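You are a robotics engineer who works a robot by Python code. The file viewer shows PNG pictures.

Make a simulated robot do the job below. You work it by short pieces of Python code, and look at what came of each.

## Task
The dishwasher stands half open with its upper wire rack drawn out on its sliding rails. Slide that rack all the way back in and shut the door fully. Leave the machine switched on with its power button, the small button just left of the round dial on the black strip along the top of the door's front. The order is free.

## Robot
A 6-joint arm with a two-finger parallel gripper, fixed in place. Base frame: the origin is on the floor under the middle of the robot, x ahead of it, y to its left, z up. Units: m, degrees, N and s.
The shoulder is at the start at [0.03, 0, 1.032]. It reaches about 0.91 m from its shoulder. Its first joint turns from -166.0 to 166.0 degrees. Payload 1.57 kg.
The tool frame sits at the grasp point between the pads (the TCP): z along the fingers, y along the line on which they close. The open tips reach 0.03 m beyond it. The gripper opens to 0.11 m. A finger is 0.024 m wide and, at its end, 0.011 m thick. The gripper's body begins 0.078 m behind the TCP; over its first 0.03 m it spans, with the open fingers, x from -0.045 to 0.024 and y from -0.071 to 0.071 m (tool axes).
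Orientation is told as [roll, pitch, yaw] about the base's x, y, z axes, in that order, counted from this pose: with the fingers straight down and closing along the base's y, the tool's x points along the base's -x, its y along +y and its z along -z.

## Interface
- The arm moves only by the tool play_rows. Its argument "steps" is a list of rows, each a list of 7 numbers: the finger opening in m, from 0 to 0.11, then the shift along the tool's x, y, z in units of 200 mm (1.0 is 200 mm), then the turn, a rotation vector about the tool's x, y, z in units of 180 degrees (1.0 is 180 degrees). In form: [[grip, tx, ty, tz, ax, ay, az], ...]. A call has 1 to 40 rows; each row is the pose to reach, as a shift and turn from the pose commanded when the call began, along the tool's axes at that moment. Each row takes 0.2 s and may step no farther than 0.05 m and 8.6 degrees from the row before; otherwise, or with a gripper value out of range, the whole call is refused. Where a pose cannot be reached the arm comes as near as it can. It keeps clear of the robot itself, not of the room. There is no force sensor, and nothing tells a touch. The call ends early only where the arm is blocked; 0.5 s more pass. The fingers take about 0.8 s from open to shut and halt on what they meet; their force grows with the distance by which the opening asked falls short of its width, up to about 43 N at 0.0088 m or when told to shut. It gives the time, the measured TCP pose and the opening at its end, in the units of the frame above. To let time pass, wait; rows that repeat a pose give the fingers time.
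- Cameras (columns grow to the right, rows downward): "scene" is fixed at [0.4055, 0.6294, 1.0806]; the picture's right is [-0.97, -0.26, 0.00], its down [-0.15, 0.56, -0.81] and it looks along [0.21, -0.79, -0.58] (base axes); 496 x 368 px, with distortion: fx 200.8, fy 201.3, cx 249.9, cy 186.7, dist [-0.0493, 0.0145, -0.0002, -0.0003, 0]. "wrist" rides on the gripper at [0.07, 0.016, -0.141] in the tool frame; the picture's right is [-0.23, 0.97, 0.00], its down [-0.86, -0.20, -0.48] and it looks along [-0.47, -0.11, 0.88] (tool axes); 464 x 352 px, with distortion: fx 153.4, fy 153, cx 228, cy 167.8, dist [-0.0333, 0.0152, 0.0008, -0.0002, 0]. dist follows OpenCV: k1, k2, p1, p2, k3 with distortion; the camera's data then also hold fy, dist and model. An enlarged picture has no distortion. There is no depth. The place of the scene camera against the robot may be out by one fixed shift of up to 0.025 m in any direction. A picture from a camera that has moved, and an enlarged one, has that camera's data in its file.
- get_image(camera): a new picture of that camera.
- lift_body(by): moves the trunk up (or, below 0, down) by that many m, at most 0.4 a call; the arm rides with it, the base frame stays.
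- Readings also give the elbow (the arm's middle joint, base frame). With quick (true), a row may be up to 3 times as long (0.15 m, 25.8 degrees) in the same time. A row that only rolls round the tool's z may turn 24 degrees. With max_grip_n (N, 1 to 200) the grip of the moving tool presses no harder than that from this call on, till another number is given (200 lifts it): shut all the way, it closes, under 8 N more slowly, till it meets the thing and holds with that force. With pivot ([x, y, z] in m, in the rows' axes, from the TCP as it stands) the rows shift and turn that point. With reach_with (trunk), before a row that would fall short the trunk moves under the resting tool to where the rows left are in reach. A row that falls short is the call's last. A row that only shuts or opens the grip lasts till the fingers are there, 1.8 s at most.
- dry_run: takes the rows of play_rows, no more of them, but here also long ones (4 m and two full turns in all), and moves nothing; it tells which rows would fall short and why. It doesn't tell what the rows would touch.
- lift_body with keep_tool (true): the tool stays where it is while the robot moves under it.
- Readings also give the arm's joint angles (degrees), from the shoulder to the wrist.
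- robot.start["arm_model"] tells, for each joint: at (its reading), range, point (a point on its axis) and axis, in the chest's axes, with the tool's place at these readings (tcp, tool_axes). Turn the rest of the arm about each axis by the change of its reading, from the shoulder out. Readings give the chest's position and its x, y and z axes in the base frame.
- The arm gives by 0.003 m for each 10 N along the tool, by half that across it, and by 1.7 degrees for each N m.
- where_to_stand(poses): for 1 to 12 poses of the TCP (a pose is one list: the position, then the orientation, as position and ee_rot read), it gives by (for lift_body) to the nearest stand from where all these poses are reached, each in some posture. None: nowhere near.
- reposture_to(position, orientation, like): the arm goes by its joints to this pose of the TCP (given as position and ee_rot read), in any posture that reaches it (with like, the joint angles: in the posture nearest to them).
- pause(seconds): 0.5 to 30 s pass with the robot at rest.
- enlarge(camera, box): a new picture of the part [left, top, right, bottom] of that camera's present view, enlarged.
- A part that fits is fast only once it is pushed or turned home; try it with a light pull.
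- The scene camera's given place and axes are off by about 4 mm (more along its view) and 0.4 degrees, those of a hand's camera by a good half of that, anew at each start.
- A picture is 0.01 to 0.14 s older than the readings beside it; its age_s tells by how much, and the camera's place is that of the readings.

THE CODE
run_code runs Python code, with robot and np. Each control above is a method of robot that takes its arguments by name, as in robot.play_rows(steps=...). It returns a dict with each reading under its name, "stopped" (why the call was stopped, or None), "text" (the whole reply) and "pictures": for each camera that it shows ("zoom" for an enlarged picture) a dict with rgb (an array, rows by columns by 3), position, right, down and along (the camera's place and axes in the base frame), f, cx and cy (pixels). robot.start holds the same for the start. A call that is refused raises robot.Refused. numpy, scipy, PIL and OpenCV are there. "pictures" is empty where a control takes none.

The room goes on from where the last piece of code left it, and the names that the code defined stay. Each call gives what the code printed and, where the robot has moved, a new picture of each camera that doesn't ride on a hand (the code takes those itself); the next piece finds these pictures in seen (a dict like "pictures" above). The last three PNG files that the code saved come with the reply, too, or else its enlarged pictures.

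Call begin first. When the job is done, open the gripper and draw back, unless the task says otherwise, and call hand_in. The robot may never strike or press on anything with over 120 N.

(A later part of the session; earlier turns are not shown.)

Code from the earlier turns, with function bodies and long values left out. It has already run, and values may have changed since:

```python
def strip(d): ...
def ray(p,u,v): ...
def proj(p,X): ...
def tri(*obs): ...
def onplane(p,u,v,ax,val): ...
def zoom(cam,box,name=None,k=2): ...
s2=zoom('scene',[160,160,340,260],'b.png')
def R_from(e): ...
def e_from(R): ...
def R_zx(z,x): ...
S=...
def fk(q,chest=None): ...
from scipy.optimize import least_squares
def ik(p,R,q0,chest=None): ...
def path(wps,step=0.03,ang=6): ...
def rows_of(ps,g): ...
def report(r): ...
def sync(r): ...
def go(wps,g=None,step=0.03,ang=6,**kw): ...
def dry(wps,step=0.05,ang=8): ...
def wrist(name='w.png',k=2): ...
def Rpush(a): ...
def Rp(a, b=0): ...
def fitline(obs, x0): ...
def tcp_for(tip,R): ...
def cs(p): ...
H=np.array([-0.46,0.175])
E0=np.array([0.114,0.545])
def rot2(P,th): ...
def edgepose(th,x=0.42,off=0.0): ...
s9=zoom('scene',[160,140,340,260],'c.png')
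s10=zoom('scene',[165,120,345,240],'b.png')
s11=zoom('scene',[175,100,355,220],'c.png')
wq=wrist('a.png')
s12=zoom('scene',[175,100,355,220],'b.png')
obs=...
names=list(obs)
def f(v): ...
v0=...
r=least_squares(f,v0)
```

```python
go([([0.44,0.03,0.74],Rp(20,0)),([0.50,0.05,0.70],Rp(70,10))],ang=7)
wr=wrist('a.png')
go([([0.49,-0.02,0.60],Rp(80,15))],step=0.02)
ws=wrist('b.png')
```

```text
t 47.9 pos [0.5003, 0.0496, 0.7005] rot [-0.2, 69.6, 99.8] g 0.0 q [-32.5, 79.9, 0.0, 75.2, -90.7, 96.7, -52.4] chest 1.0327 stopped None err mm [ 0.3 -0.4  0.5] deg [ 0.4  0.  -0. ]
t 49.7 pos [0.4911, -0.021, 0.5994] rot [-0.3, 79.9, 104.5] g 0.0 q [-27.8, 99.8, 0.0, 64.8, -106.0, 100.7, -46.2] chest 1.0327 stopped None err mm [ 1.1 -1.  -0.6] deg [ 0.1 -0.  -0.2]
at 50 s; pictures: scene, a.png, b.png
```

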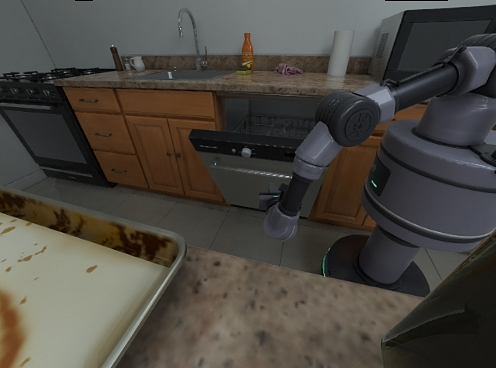

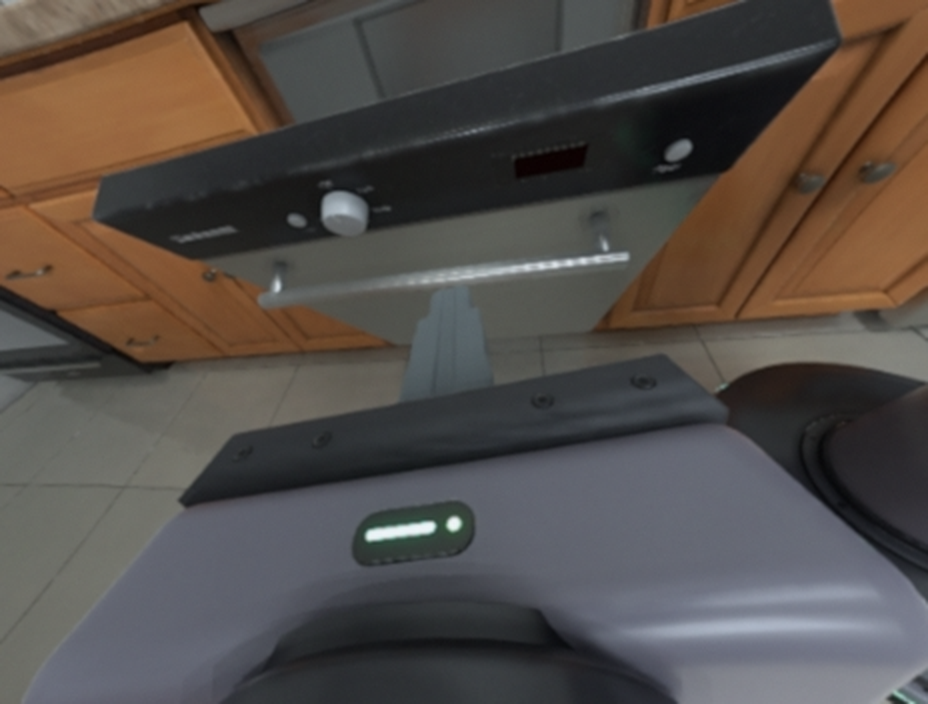

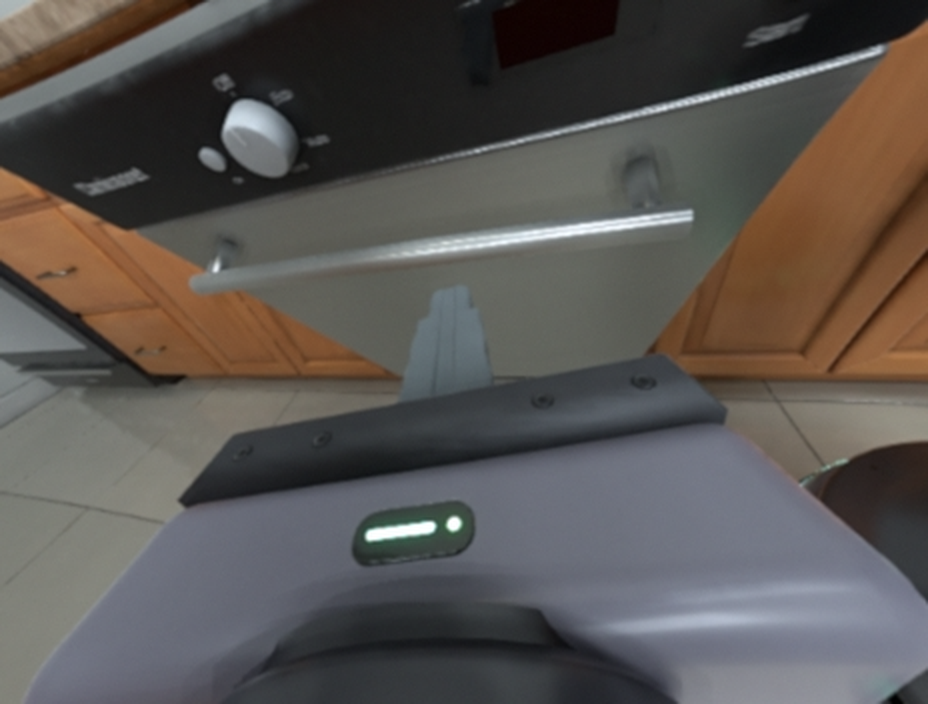

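```python
c12=cs(s12)
print('h near',tri((wr,628,261),(ws,692,223)),tri((wr,628,261),(ws,692,223),(c12,719,481)))
print('h far',tri((wr,261,302),(ws,194,285)),tri((wr,261,302),(ws,194,285),(c12,193,409)))
print('power',tri((wr,296,220),(ws,210,158)),tri((wr,296,220),(ws,210,158),(c12,322,320)))
print('strip low near',tri((wr,729,171),(ws,886,48),(c12,838,406)),'far',tri((wr,191,259),(ws,130,230),(c12,119,322)))
print('top outer near',tri((wr,840,42),(c12,868,330),(wq,737,208)),'far',tri((wr,94,217),(c12,76,249)))
H=np.array([-0.484,0.079])
def rotH(P,a):
    a=np.radians(a);v=np.array(P)-H
    return H+np.array([v[0]*np.cos(a)-v[1]*np.sin(a),v[0]*np.sin(a)+v[1]*np.cos(a)])
```

```text
h near (array([ 0.3603, -0.1118,  0.6013]), [0.0005, 0.0005]) (array([ 0.3595, -0.1124,  0.5988]), [0.0018, 0.002, 0.0036])
h far (array([ 0.8041, -0.1131,  0.601 ]), [0.0007, 0.0007]) (array([ 0.8063, -0.1132,  0.5981]), [0.0027, 0.0021, 0.0046])
power (array([ 0.6817, -0.1148,  0.6982]), [0.0004, 0.0004]) (array([ 0.6817, -0.1131,  0.6968]), [0.0024, 0.0015, 0.0038])
strip low near (array([ 0.2823, -0.1482,  0.6583]), [0.0024, 0.0039, 0.0039]) far (array([ 0.8823, -0.1425,  0.6586]), [0.0035, 0.0021, 0.0049])
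top outer near (array([ 0.2826, -0.1021,  0.7425]), [0.0032, 0.0031, 0.0005]) far (array([ 0.884 , -0.1003,  0.7403]), [0.0039, 0.0039])
at 50 s; pictures: none, as the robot has not moved
```

```python
HB=np.array([-0.112,0.601]);RH=Rp(85,15)
def hpose(a,off=0.0,dz=0.0):
    h=rotH(HB,a);tip=np.array([0.50,h[0],h[1]+dz])-(0.011+off)*RH[:,2]
    return (tcp_for(tip,RH),RH)
dry([hpose(0,0.02)]+[hpose(a) for a in (0,7,14,21,28)])
go([hpose(0,0.02)],step=0.015,ang=3)
go([hpose(a) for a in (0,1,2)],step=0.006)
wt=zoom('wrist',[110,40,340,215],'a.png')
go([hpose(a) for a in range(3,14)],step=0.012)
wu=zoom('wrist',[110,40,340,215],'b.png')
```

```text
every row is in reach 10
0 [ -25.  101.    0.   66. -113.  106.  -45.] 0.0 elbow [0.33 0.14 0.93] wrist [0.42 0.18 0.63]
3 [ -13.   93.    0.   81. -123.  102.  -38.] 0.0 elbow [0.36 0.08 0.98] wrist [0.43 0.09 0.67]
6 [   2.   85.    0.   92. -138.  101.  -34.] 0.0 elbow [ 0.37 -0.01  1.03] wrist [ 0.43 -0.01  0.71]
9 [  18.   81.    0.   92. -152.   98.  -35.] 0.0 elbow [ 0.36 -0.11  1.05] wrist [ 0.43 -0.13  0.74]
t 50.7 pos [0.4847, -0.0538, 0.6054] rot [-0.3, 84.8, 105.0] g 0.0 q [-24.7, 101.1, 0.0, 66.9, -112.7, 105.2, -45.0] chest 1.0327 stopped None err mm [ 0.4 -0.5 -0.9] deg [0.2 0.  0.3]
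t 52.8 pos [0.4884, -0.0878, 0.6162] rot [-1.0, 84.4, 104.0] g 0.0 q [-20.1, 98.2, 0.0, 72.4, -116.4, 102.9, -41.3] chest 1.0326 stopped None err mm [-1.   3.2 -1. ] deg [ 0.6  0.1 -0. ]
t 55.3 pos [0.4883, -0.195, 0.6747] rot [-1.1, 84.9, 104.4] g 0.0 q [-5.5, 87.4, 0.0, 89.9, -131.4, 101.7, -34.2] chest 1.0317 stopped None err mm [-1.1  4.5 -0.2] deg [ 0.1 -0.1  0.5]
at 55 s; pictures: scene, a.png, b.png
```

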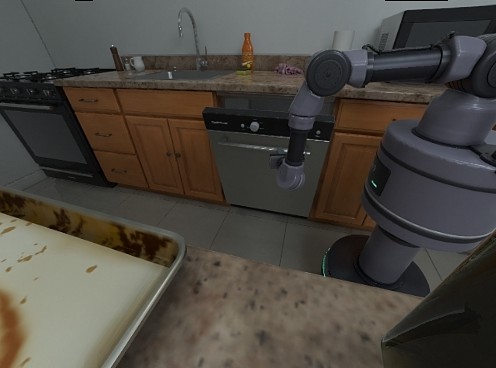

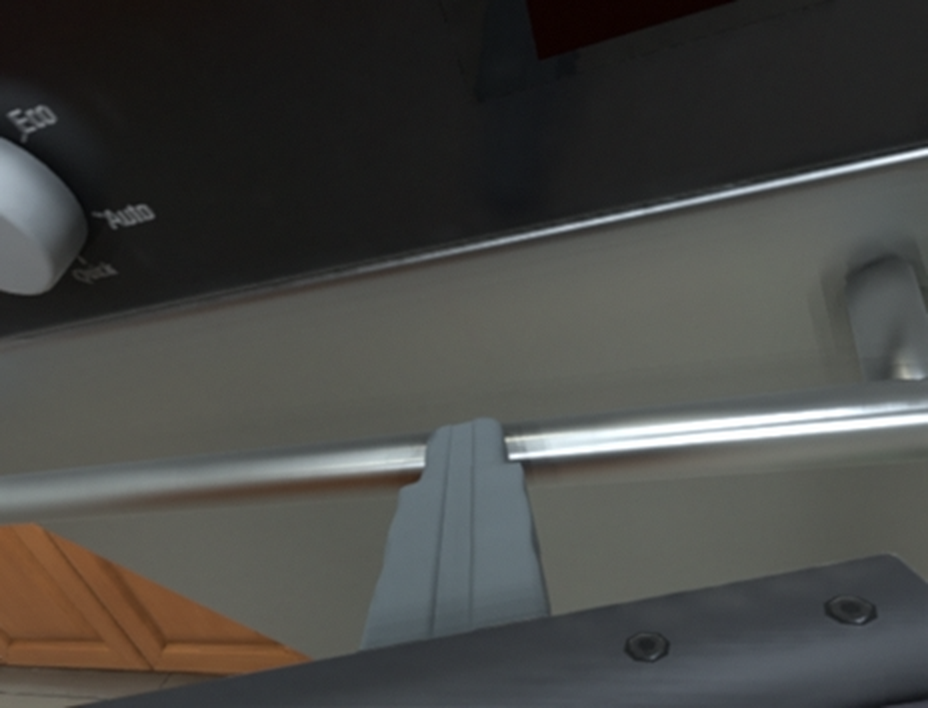

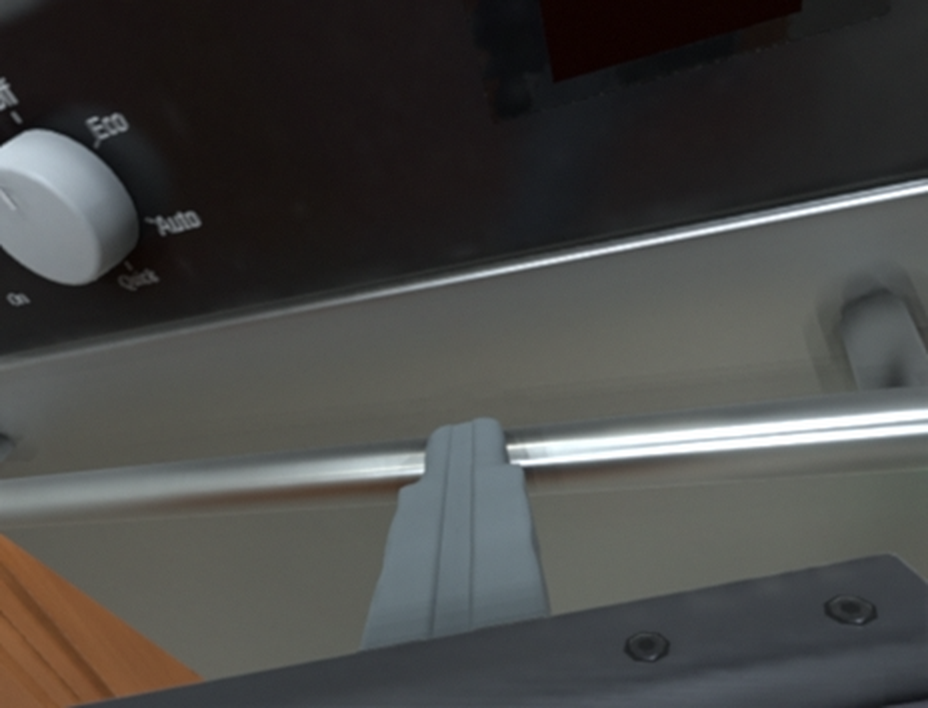

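```python
go([hpose(a,dz=-0.004*min(1,(a-13)/5)) for a in range(14,23)],step=0.008)
wv=wrist('a.png')
s14=zoom('scene',[205,80,345,200],'b.png')
```

```text
t 59.2 pos [0.4896, -0.2922, 0.7033] rot [0.5, 85.3, 105.6] g 0.0 q [8.4, 83.1, 0.0, 93.5, -144.5, 101.0, -34.5] chest 1.0317 stopped None err mm [0.2 3.  1.4] deg [-0.3 -0.   0.1]
at 59 s; pictures: scene, a.png, b.png
```

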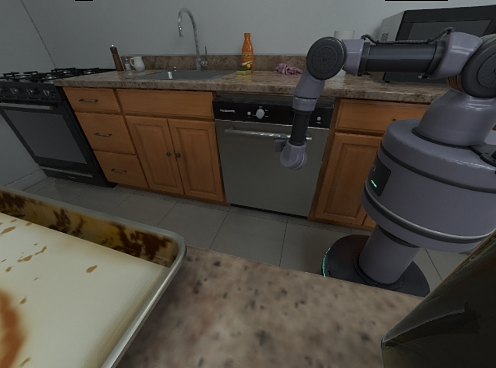

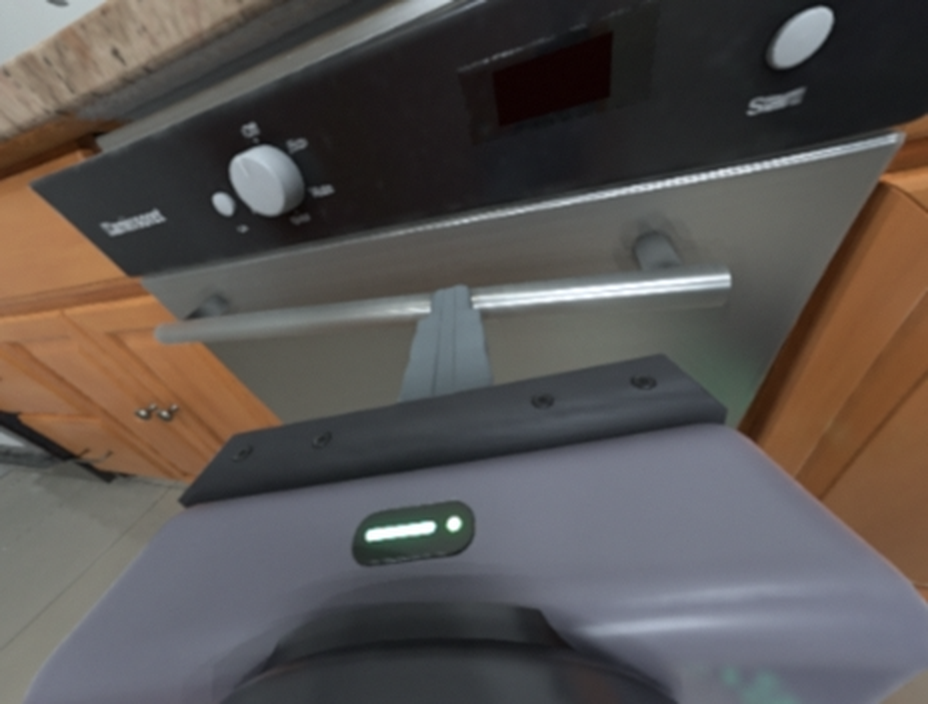

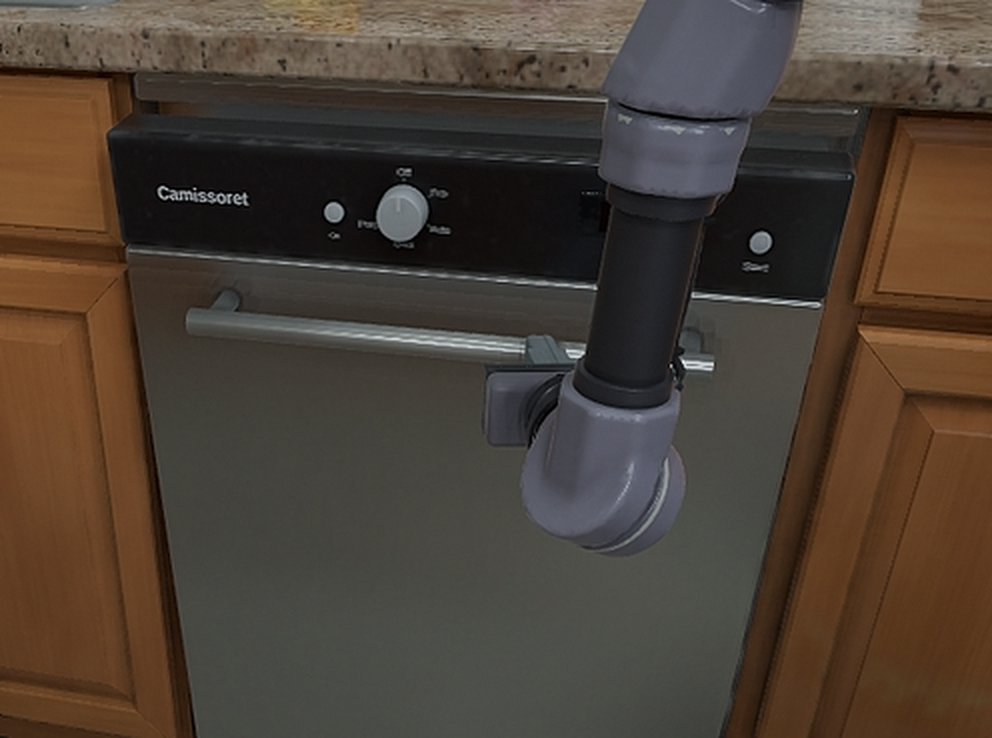

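```python
a=22
for i in range(26):
    a+=0.3
    r=go([hpose(a,dz=-0.004)],step=0.004)
    e=r['position'][1]-S['p'][1]
    if r['stopped'] or e>0.0095: break
print(a)
ww=wrist('a.png')
s15=zoom('scene',[205,80,345,200],'b.png')
```

```text
t 59.7 pos [0.4896, -0.2953, 0.7044] rot [0.0, 85.2, 105.3] g 0.0 q [8.9, 82.9, 0.0, 93.6, -144.9, 100.9, -34.4] chest 1.0317 stopped None err mm [0.2 3.1 1.7] deg [-0.2 -0.1  0.3]
t 60.1 pos [0.4892, -0.2985, 0.7042] rot [0.5, 85.2, 105.6] g 0.0 q [9.3, 82.8, 0.0, 93.5, -145.2, 100.7, -34.6] chest 1.0317 stopped None err mm [-0.2  3.2  0.8] deg [-0.2 -0.   0.1]
t 60.7 pos [0.49, -0.3013, 0.7066] rot [0.8, 85.2, 106.0] g 0.0 q [9.7, 82.7, 0.0, 93.5, -145.5, 100.6, -34.6] chest 1.0317 stopped None err mm [0.6 3.7 2.4] deg [-0.2  0.   0.2]
t 61.2 pos [0.4896, -0.3048, 0.7055] rot [0.8, 85.2, 105.8] g 0.0 q [10.3, 82.5, 0.0, 93.6, -146.1, 100.5, -34.6] chest 1.0317 stopped None err mm [0.2 3.5 0.6] deg [-0.2  0.   0. ]
t 61.8 pos [0.4893, -0.3088, 0.706] rot [0.2, 85.3, 105.4] g 0.0 q [10.8, 82.4, 0.0, 93.6, -146.7, 100.5, -34.6] chest 1.0317 stopped None err mm [-0.1  2.7  0.4] deg [-0.3 -0.1  0.2]
t 62.5 pos [0.4891, -0.3133, 0.7069] rot [0.4, 85.1, 105.6] g 0.0 q [11.4, 82.4, 0.0, 93.6, -147.1, 100.2, -34.6] chest 1.0317 stopped None err mm [-0.3  1.5  0.6] deg [-0.1  0.   0.2]
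t 63.1 pos [0.489, -0.3162, 0.7073] rot [0.8, 85.1, 106.0] g 0.0 q [11.8, 82.4, 0.0, 93.4, -147.4, 100.1, -34.7] chest 1.0317 stopped None err mm [-0.4  1.9  0.3] deg [-0.1  0.   0.2]
t 63.7 pos [0.4895, -0.321, 0.7067] rot [0.7, 84.9, 106.0] g 0.0 q [12.4, 82.4, 0.0, 93.1, -147.7, 99.6, -34.7] chest 1.0316 stopped None err mm [ 0.1  0.4 -0.9] deg [0.1 0.1 0.3]
t 64.3 pos [0.4904, -0.3245, 0.7076] rot [0.2, 84.9, 105.3] g 0.0 q [12.9, 82.3, 0.0, 93.1, -148.1, 99.5, -34.7] chest 1.0321 stopped None err mm [ 1.   0.2 -0.7] deg [0.1 0.  0.1]
t 64.7 pos [0.4895, -0.3275, 0.7082] rot [0.2, 84.9, 105.3] g 0.0 q [13.3, 82.2, 0.0, 93.1, -148.5, 99.4, -34.7] chest 1.0321 stopped None err mm [ 0.1  0.5 -0.7] deg [0.1 0.  0.1]
t 65.4 pos [0.4891, -0.3315, 0.7075] rot [0.2, 84.9, 105.2] g 0.0 q [13.9, 82.2, 0.0, 92.9, -148.9, 99.2, -34.8] chest 1.0321 stopped None err mm [-0.3 -0.2 -2. ] deg [0.1 0.  0. ]
t 65.9 pos [0.4905, -0.3349, 0.7087] rot [0.2, 84.8, 105.3] g 0.0 q [14.2, 82.1, 0.0, 92.8, -149.2, 99.0, -34.8] chest 1.0321 stopped None err mm [ 1.1 -0.3 -1.4] deg [0.2 0.1 0.1]
t 66.3 pos [0.4898, -0.3372, 0.7082] rot [0.2, 84.8, 105.2] g 0.0 q [14.7, 82.0, 0.0, 92.8, -149.6, 98.9, -34.9] chest 1.0321 stopped None err mm [ 0.4  0.7 -2.4] deg [0.2 0.1 0. ]
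t 66.8 pos [0.4895, -0.3413, 0.7088] rot [0.2, 84.8, 105.3] g 0.0 q [15.1, 82.0, 0.0, 92.7, -150.0, 98.8, -34.9] chest 1.0321 stopped None err mm [ 0.1 -0.1 -2.4] deg [0.2 0.1 0.1]
t 67.3 pos [0.4882, -0.3445, 0.7116] rot [0.1, 84.9, 105.3] g 0.0 q [15.6, 81.8, 0.0, 92.7, -150.4, 98.6, -34.9] chest 1.0321 stopped None err mm [-1.2  0.  -0.1] deg [0.1 0.  0.2]
t 67.8 pos [0.4894, -0.3468, 0.7108] rot [0.0, 85.0, 105.2] g 0.0 q [15.9, 81.8, 0.0, 92.6, -150.7, 98.5, -34.9] chest 1.0321 stopped None err mm [-0.   1.1 -1.4] deg [-0.  -0.   0.2]
t 68.3 pos [0.4894, -0.3469, 0.7108] rot [-0.1, 84.7, 105.5] g 0.0 q [16.0, 81.8, 0.0, 92.8, -150.8, 98.3, -34.8] chest 1.0318 stopped None err mm [-0.   4.3 -1.9] deg [0.3 0.1 0.6]
t 68.7 pos [0.4893, -0.347, 0.7109] rot [-0.1, 84.5, 105.4] g 0.0 q [16.1, 81.6, 0.0, 93.0, -150.9, 98.0, -34.6] chest 1.0317 stopped None err mm [-0.1  7.5 -2.3] deg [0.5 0.1 0.5]
t 69.1 pos [0.4892, -0.3472, 0.7111] rot [-0.4, 84.3, 105.0] g 0.0 q [16.2, 81.3, 0.0, 93.3, -150.9, 97.7, -34.3] chest 1.0313 stopped None err mm [-0.2 10.6 -2.6] deg [0.7 0.1 0.4]
27.700000000000014
at 69 s; pictures: scene, a.png, b.png
```

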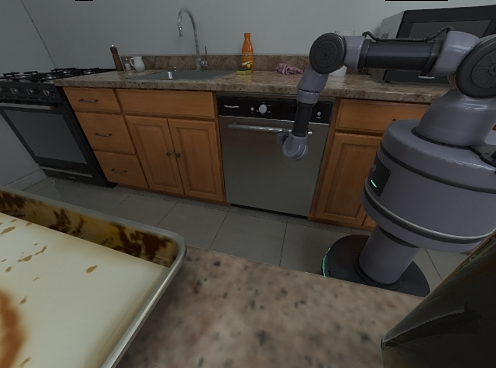

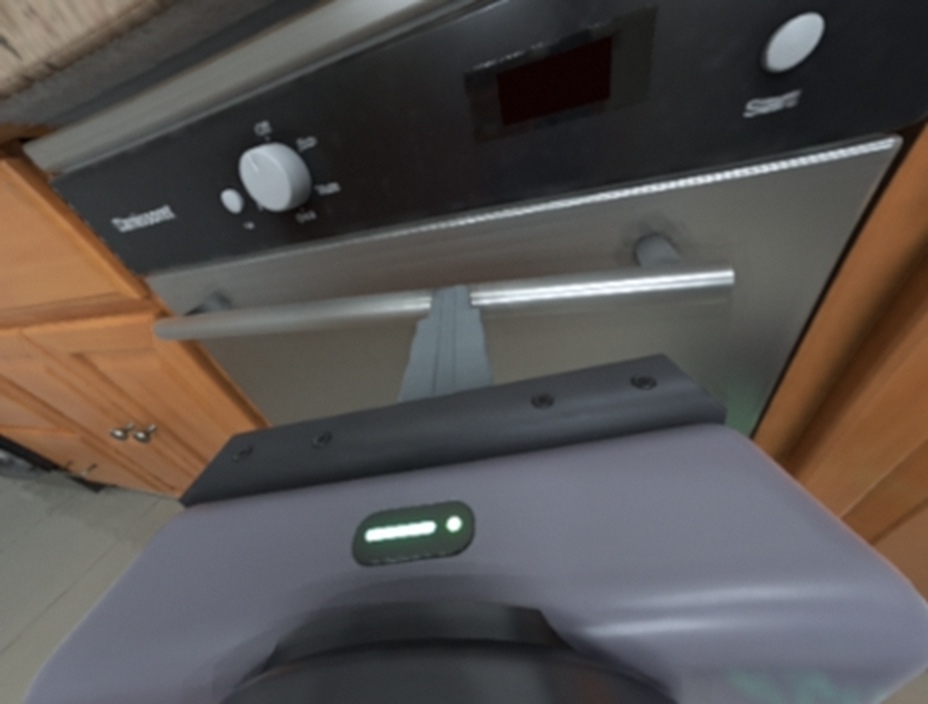

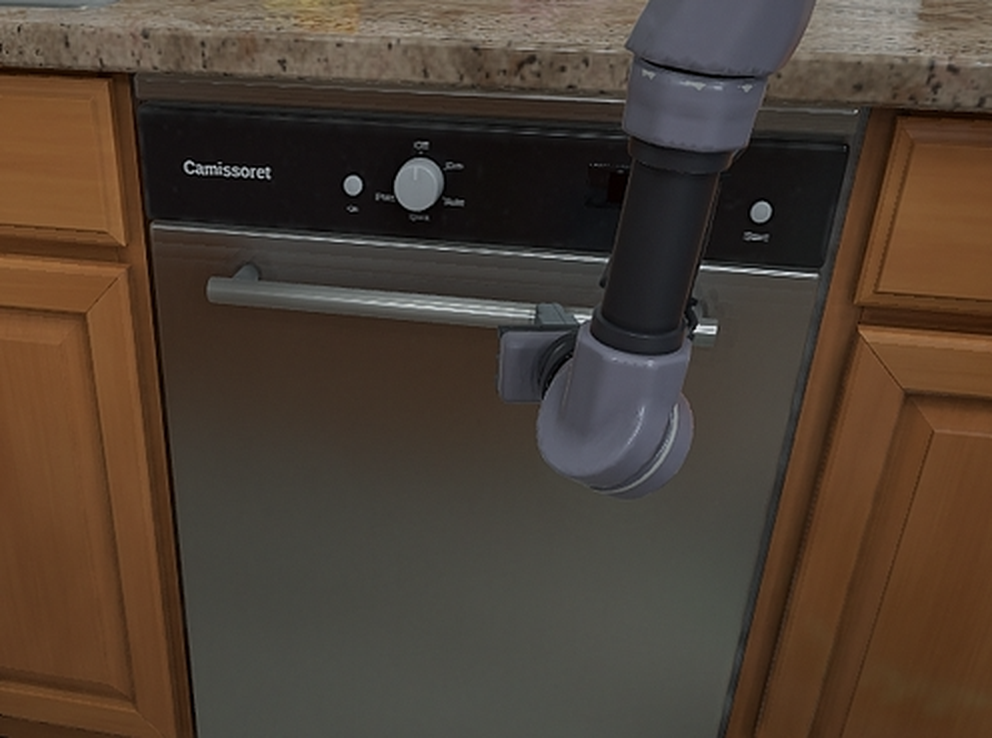

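```python
go([hpose(26.5,dz=-0.004)],step=0.006)
go([([0.50,-0.25,0.73],RH)],step=0.025)
wx=wrist('a.png')
dry([([0.60,-0.27,0.81],Rp(85,15)),([0.674,-0.37,0.805],Rp(85,15)),([0.674,-0.42,0.805],Rp(85,15))])
go([([0.58,-0.25,0.81],Rp(85,15))],step=0.025)
wy=wrist('b.png')
s16=zoom('scene',[205,80,345,230],'c.png')
```

```text
t 70.1 pos [0.4874, -0.3448, 0.7111] rot [0.2, 84.8, 105.2] g 0.0 q [15.6, 81.7, 0.0, 93.1, -150.5, 98.7, -34.7] chest 1.0308 stopped None err mm [-2.  -0.3 -0.6] deg [0.2 0.1 0. ]
t 71.4 pos [0.4993, -0.2503, 0.7293] rot [-0.1, 84.8, 105.1] g 0.0 q [2.3, 78.6, 0.0, 96.6, -138.0, 100.4, -35.6] chest 1.0308 stopped None err mm [-0.7 -0.3 -0.7] deg [0.2 0.  0.2]
every row is in reach 7
0 [   3.   76.    0.   93. -137.   98.  -41.] 0.0 elbow [ 0.37 -0.02  1.08] wrist [ 0.47 -0.02  0.78]
3 [   7.   75.    0.   74. -133.   88.  -56.] 0.0 elbow [ 0.37 -0.04  1.08] wrist [ 0.56 -0.07  0.83]
6 [  18.   89.    0.   41. -129.   73.  -67.] 0.0 elbow [ 0.36 -0.1   1.  ] wrist [ 0.61 -0.19  0.83]
t 72.7 pos [0.5801, -0.2493, 0.8084] rot [0.6, 84.8, 105.6] g 0.0 q [1.8, 70.6, 0.0, 87.7, -132.2, 94.5, -49.7] chest 1.0308 stopped None err mm [ 0.1  0.7 -1.6] deg [0.2 0.1 0. ]
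at 73 s; pictures: scene, a.png, b.png, c.png
```

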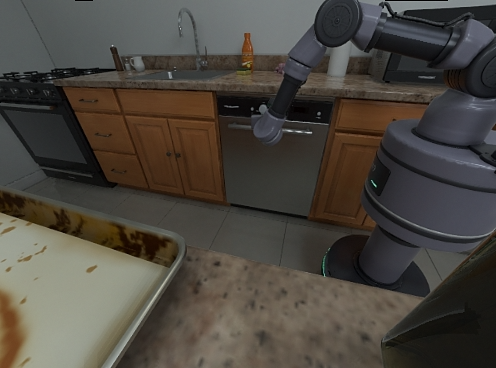

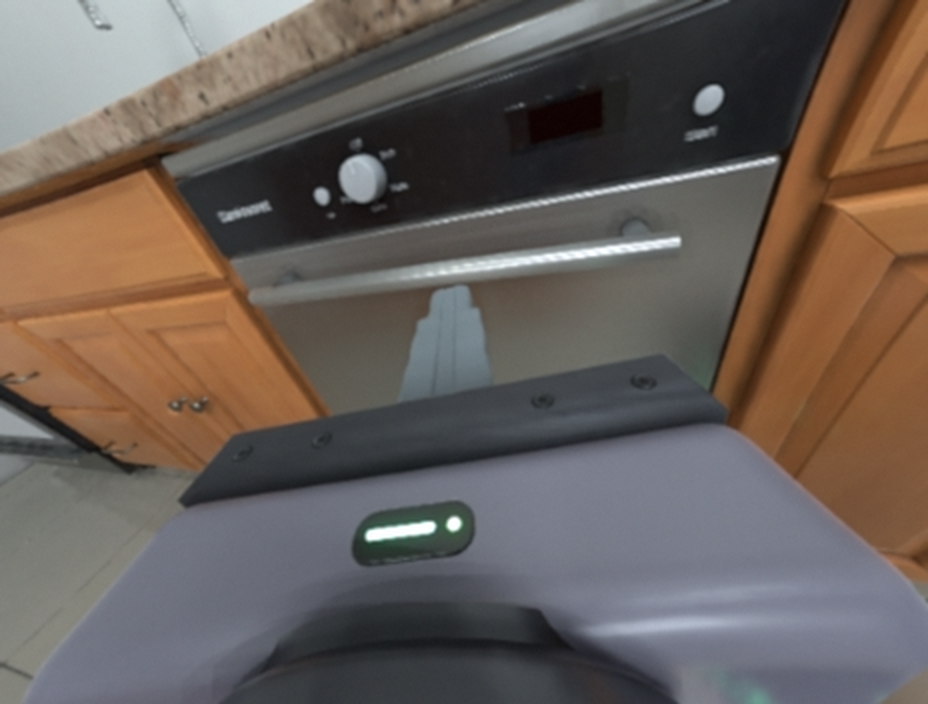

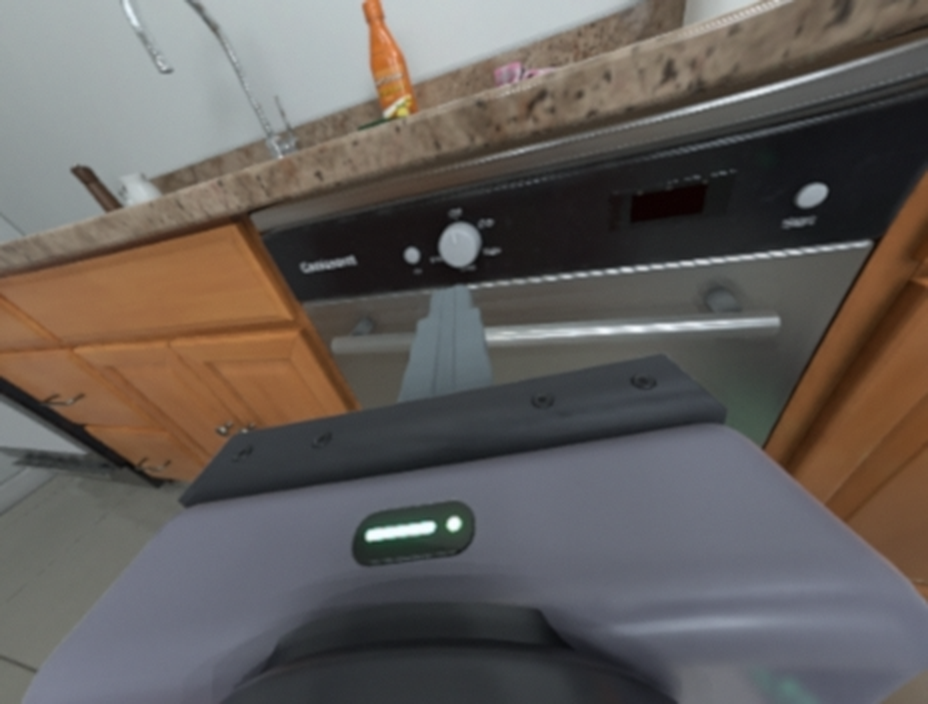

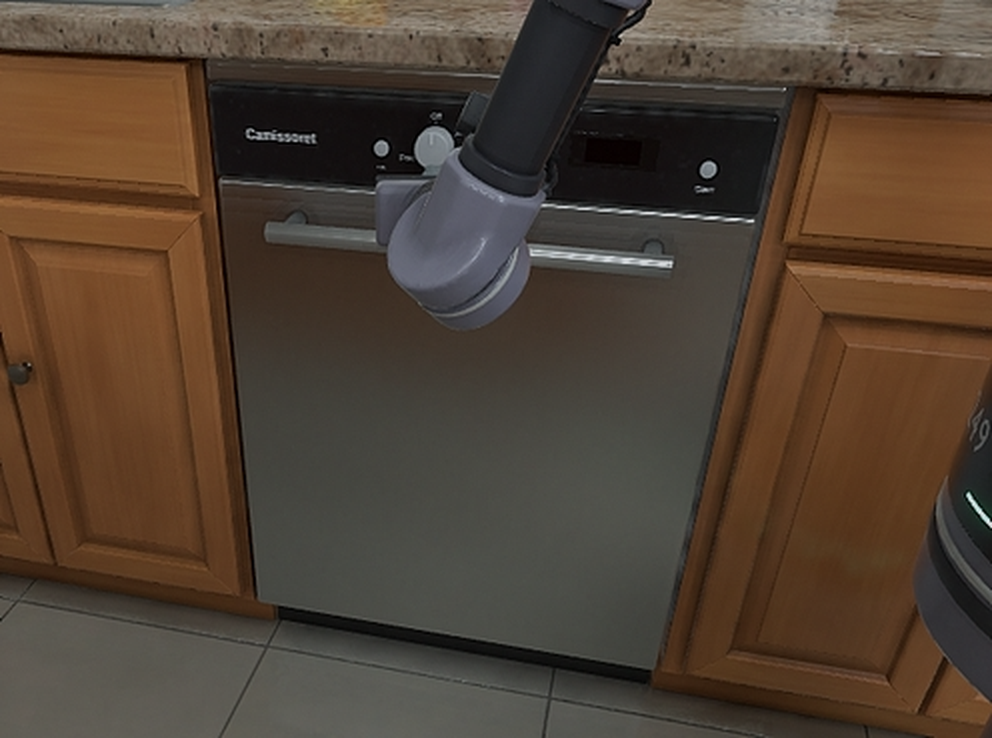

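```python
print('power',tri((ww,230,201),(wx,321,196),(wy,412,256)))
print('start',tri((ww,794,42),(wx,709,100),(wy,812,196)))
print('On label',tri((ww,249,226),(wx,331,215),(wy,418,271)))
print('Off label',tri((ww,262,128),(wx,356,144),(wy,456,213)))
print('strip low near',tri((ww,898,139),(wx,778,157),(wy,871,241)))
print('door bottom', onplane(cs(s16),258,600,0,0.883),onplane(cs(s16),651,669,0,0.283),'top',onplane(cs(s16),220,178,0,0.883),onplane(cs(s16),755,219,0,0.283))
wy2=zoom('wrist',[170,85,270,160],'a.png')
RB=Rp(85,10)
dry([(tcp_for([0.672,-0.37,0.795],RB),RB),(tcp_for([0.683,-0.445,0.795],RB),RB)])
go([(tcp_for([0.672,-0.365,0.797],RB),RB)],step=0.02)
wz=zoom('wrist',[170,85,290,176],'b.png')
```

```text
power (array([ 0.6807, -0.4275,  0.7906]), [0.0005, 0.0005, 0.0009])
start (array([ 0.3396, -0.4302,  0.7916]), [0.0013, 0.0015, 0.0007])
On label (array([ 0.6822, -0.4325,  0.7697]), [0.0009, 0.0006, 0.0015])
Off label (array([ 0.6215, -0.431 ,  0.8261]), [0.0003, 0.0011, 0.0012])
strip low near (array([ 0.2826, -0.4429,  0.7421]), [0.0015, 0.0016, 0.0011])
door bottom [ 0.883  -0.4485  0.0898] [ 0.283  -0.4414  0.0965] top [ 0.883  -0.4459  0.7384] [ 0.283  -0.4378  0.7426]
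would fall short: row 5 (row 5: the arm is stretched; short by 0.007 m and 0.0 degrees; no clear posture reaches the last pose from here; it does with the tool turned by [0.0, -1.0, 15.0] degrees about the base axes; with reach_with the robot looks for a place from which the rows are in reach) 5
0 [   5.   74.    0.   77. -131.   92.  -55.] 0.0 elbow [ 0.37 -0.03  1.09] wrist [ 0.55 -0.04  0.83]
3 [  13.   92.    0.   35. -124.   81.  -75.] 0.0 elbow [ 0.36 -0.08  0.98] wrist [ 0.63 -0.14  0.82]
4 [  16.  103.    0.   13. -118.   75.  -86.] 0.0013 elbow [ 0.34 -0.09  0.92] wrist [ 0.63 -0.18  0.82]
t 74.5 pos [0.6663, -0.3347, 0.7971] rot [-1.4, 84.7, 98.2] g 0.0 q [9.2, 88.3, 0.0, 44.0, -124.1, 86.1, -72.2] chest 1.0308 stopped None err mm [-0.5  0.9 -2.5] deg [ 0.3 -0.1 -0.4]
at 74 s; pictures: scene, a.png, b.png
```

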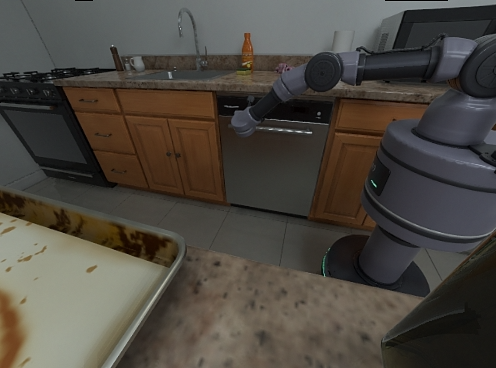

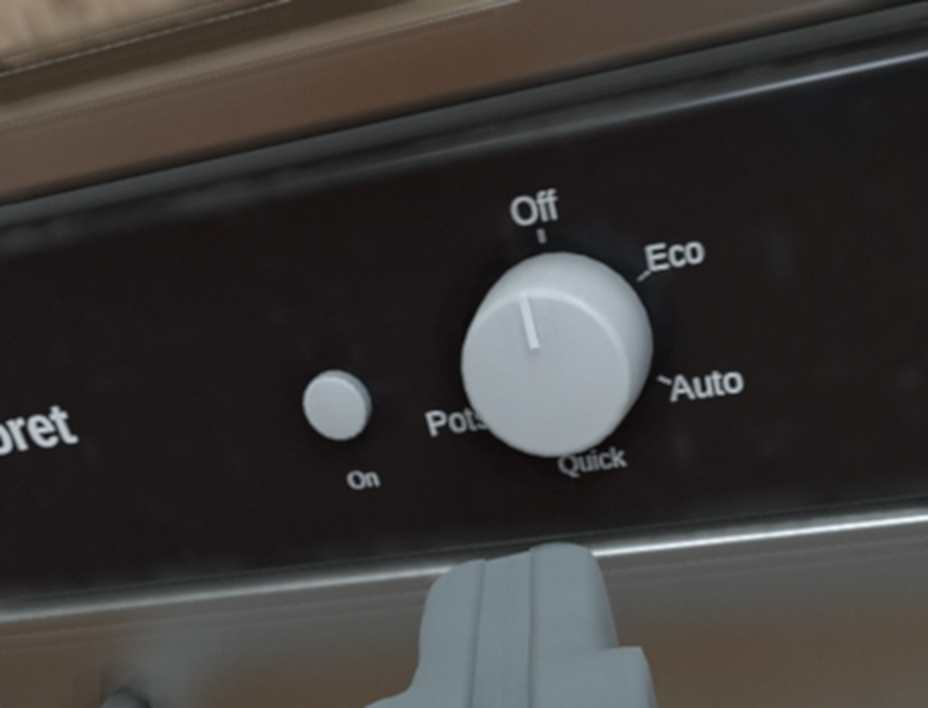

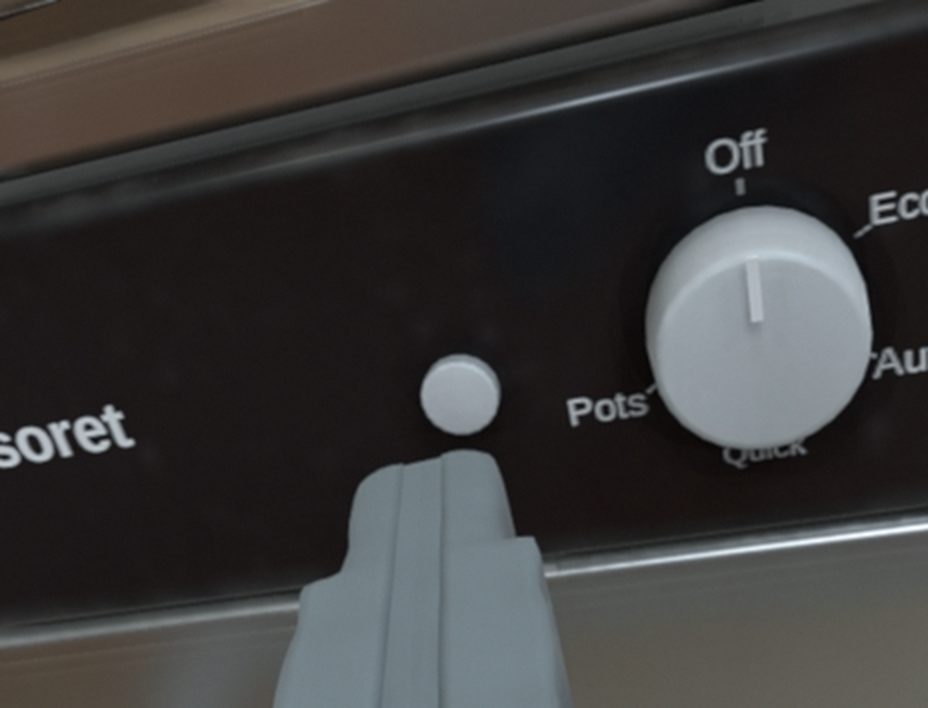

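```python
B,res=tri((ww,229,201),(wx,321,196),(wy2,334,407),(wz,460,398));print(B,res)
print(tri((wy2,334,407),(wz,460,398)),'On',tri((wy2,363,479),(ww,249,226)),'Off',tri((wy2,534,208),(wz,736,153),(ww,262,128)))
Rm=R_from(S['last']['ee_rot']);pm=np.array(S['last']['position'])
print('tip top centre',proj(wz,[pm+Rm@np.array([0.012,0,0.03]),pm+Rm@np.array([0.012,0.011,0.03]),pm+Rm@np.array([0.012,-0.011,0.03])]))
RB=Rp(86,15)
def bpose(d):
    pt=np.array([B[0],B[1]+d,B[2]])
    return (pt-RB@np.array([0.002,0.005,0.03]),RB)
dry([bpose(0.012),bpose(-0.012)])
go([bpose(0.03),bpose(0.012)],step=0.008,ang=2)
wA=zoom('wrist',[170,85,290,176],'a.png')
```

```text
[ 0.6792 -0.4252  0.7908] [0.0003, 0.0005, 0.0013, 0.0006]
(array([ 0.678 , -0.4221,  0.7924]), [0.0008, 0.0008]) On (array([ 0.6813, -0.4316,  0.7698]), [0.0009, 0.0009]) Off (array([ 0.621 , -0.4298,  0.8262]), [0.001, 0.0009, 0.0002])
tip top centre [[430.82918875 455.60140715]
 [501.27789139 439.84248848]
 [361.34163523 471.14532299]]
every row is in reach 2
0 [  14.   90.    0.   42. -130.   78.  -67.] 0.0 elbow [ 0.36 -0.08  0.99] wrist [ 0.61 -0.15  0.81]
1 [  17.   92.    0.   38. -129.   75.  -68.] 0.0 elbow [ 0.36 -0.1   0.98] wrist [ 0.61 -0.17  0.81]
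t 76.2 pos [0.676, -0.3823, 0.7902] rot [-2.5, 85.9, 102.6] g 0.0 q [14.3, 90.2, 0.0, 42.2, -129.6, 77.8, -66.7] chest 1.0308 stopped None err mm [-0.2  0.6 -0.7] deg [ 0.1 -0.1  0.1]
at 76 s; pictures: scene, a.png
```

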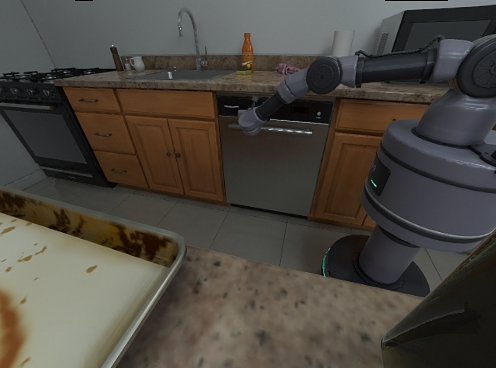

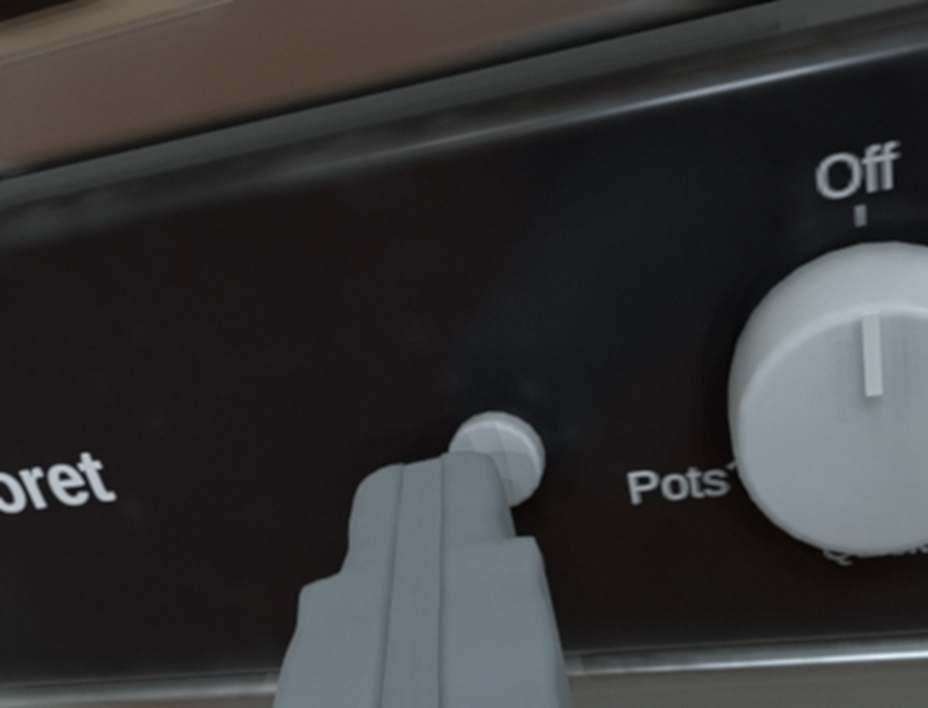

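```python
print(proj(wA,B),onplane(wA,496,464,1,-0.426))
B2=onplane(wA,496,464,1,-0.426)
B=np.array([B2[0]-0.001,-0.426,B2[2]]);print(B)
def disp():
    p=robot.get_image(camera='wrist')['pictures']['wrist']
    uv=proj(p,[[0.452,-0.432,0.797]])[0].round().astype(int)
    return uv,p['rgb'][uv[1]-6:uv[1]+7,uv[0]-14:uv[0]+15].reshape(-1,3).max(0)
go([bpose(0.005)],step=0.003)
print(disp())
d=0.005
for i in range(12):
    d-=0.0015
    r=go([bpose(d)],step=0.003)
    e=r['position'][1]-S['p'][1]
    print(round(d,4),disp())
    if r['stopped'] or e>0.0035: break
wB=zoom('wrist',[170,85,290,176],'a.png')
wC=wrist('b.png')
```

```text
[[495.59145002 466.90944885]] [ 0.6793 -0.426   0.791 ]
[ 0.6783 -0.426   0.791 ]
t 77.0 pos [0.6756, -0.3909, 0.7909] rot [-2.5, 85.9, 102.7] g 0.0 q [15.0, 90.6, 0.0, 41.3, -129.6, 76.9, -66.7] chest 1.0308 stopped None err mm [ 0.3 -0.2 -0.2] deg [ 0.1 -0.1  0.2]
Traceback (most recent call last):
  File "code27", line 10, in <module>
    print(disp())
          ~~~~^^
  File "code27", line 8, in disp
    return uv,p['rgb'][uv[1]-6:uv[1]+7,uv[0]-14:uv[0]+15].reshape(-1,3).max(0)
              ~~~~~~~~~~~~~~~~~~~~~~~~~~~~~~~~~~~~~~~~~~~~~~~~~~~~~~~~~~~~~^^^
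ValueError: zero-size array to reduction operation maximum which has no identity
at 77 s; pictures: scene
```

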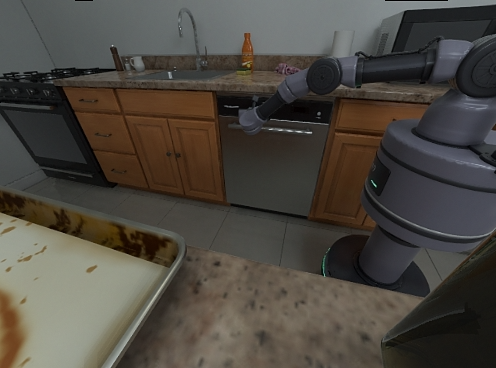

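```python
s17=zoom('scene',[235,80,335,140],'c.png')
d=0.005
for i in range(12):
    d-=0.0015
    r=go([bpose(d)],step=0.003)
    e=r['position'][1]-S['p'][1]
    print(round(d,4))
    if r['stopped'] or e>0.0035: break
wB=zoom('wrist',[170,85,290,176],'a.png')
s18=zoom('scene',[235,80,335,140],'b.png')
```

```text
t 77.5 pos [0.6755, -0.3911, 0.7902] rot [-3.0, 85.9, 102.2] g 0.0 q [15.2, 90.5, 0.0, 41.5, -129.8, 76.8, -66.5] chest 1.0308 stopped None err mm [ 0.2  1.1 -0.9] deg [ 0.1 -0.2  0.2]
0.0035
t 78.2 pos [0.6737, -0.3933, 0.7897] rot [-2.7, 85.9, 102.3] g 0.0 q [15.3, 90.6, 0.0, 41.3, -129.9, 76.6, -66.4] chest 1.0308 stopped None err mm [-1.6  0.4 -1.4] deg [ 0.1 -0.2 -0. ]
0.002
t 78.7 pos [0.6759, -0.3952, 0.7911] rot [-2.5, 85.9, 102.8] g 0.0 q [15.4, 90.9, 0.0, 40.6, -129.6, 76.4, -66.8] chest 1.0308 stopped None err mm [ 0.6 -0.   0. ] deg [ 0.1 -0.1  0.3]
0.0005
t 79.1 pos [0.6747, -0.3954, 0.7894] rot [-2.8, 85.9, 102.2] g 0.0 q [15.6, 90.8, 0.0, 40.9, -129.8, 76.3, -66.5] chest 1.0308 stopped None err mm [-0.6  1.3 -1.7] deg [ 0.1 -0.2 -0. ]
-0.001
t 79.6 pos [0.6742, -0.398, 0.7898] rot [-2.5, 85.8, 102.6] g 0.0 q [15.7, 91.1, 0.0, 40.2, -129.7, 76.0, -66.9] chest 1.0308 stopped None err mm [-1.1  0.2 -1.3] deg [ 0.2 -0.1  0.1]
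-0.0025
t 80.1 pos [0.6746, -0.3989, 0.7902] rot [-2.5, 85.8, 102.6] g 0.0 q [15.8, 90.9, 0.0, 40.5, -129.9, 76.0, -66.6] chest 1.0308 stopped None err mm [-0.7  0.8 -0.9] deg [ 0.2 -0.1  0.1]
-0.004
t 80.7 pos [0.6744, -0.4003, 0.7897] rot [-2.2, 85.8, 102.7] g 0.0 q [15.9, 91.3, 0.0, 39.8, -129.6, 75.8, -66.9] chest 1.0308 stopped None err mm [-0.9  0.9 -1.4] deg [ 0.2 -0.1 -0.1]
-0.0055
t 81.0 pos [0.6744, -0.4008, 0.7897] rot [-2.4, 85.9, 102.6] g 0.0 q [16.0, 91.3, 0.0, 39.6, -129.6, 75.7, -67.0] chest 1.0308 stopped None err mm [-0.9  1.9 -1.4] deg [ 0.1 -0.1 -0. ]
-0.007
t 81.4 pos [0.6749, -0.4006, 0.7884] rot [-2.1, 85.8, 102.9] g 0.0 q [16.0, 91.5, 0.0, 39.3, -129.5, 75.7, -67.2] chest 1.0308 stopped None err mm [-0.4  3.6 -2.7] deg [ 0.2 -0.1 -0. ]
-0.0085
at 81 s; pictures: scene, c.png, a.png, b.png
```

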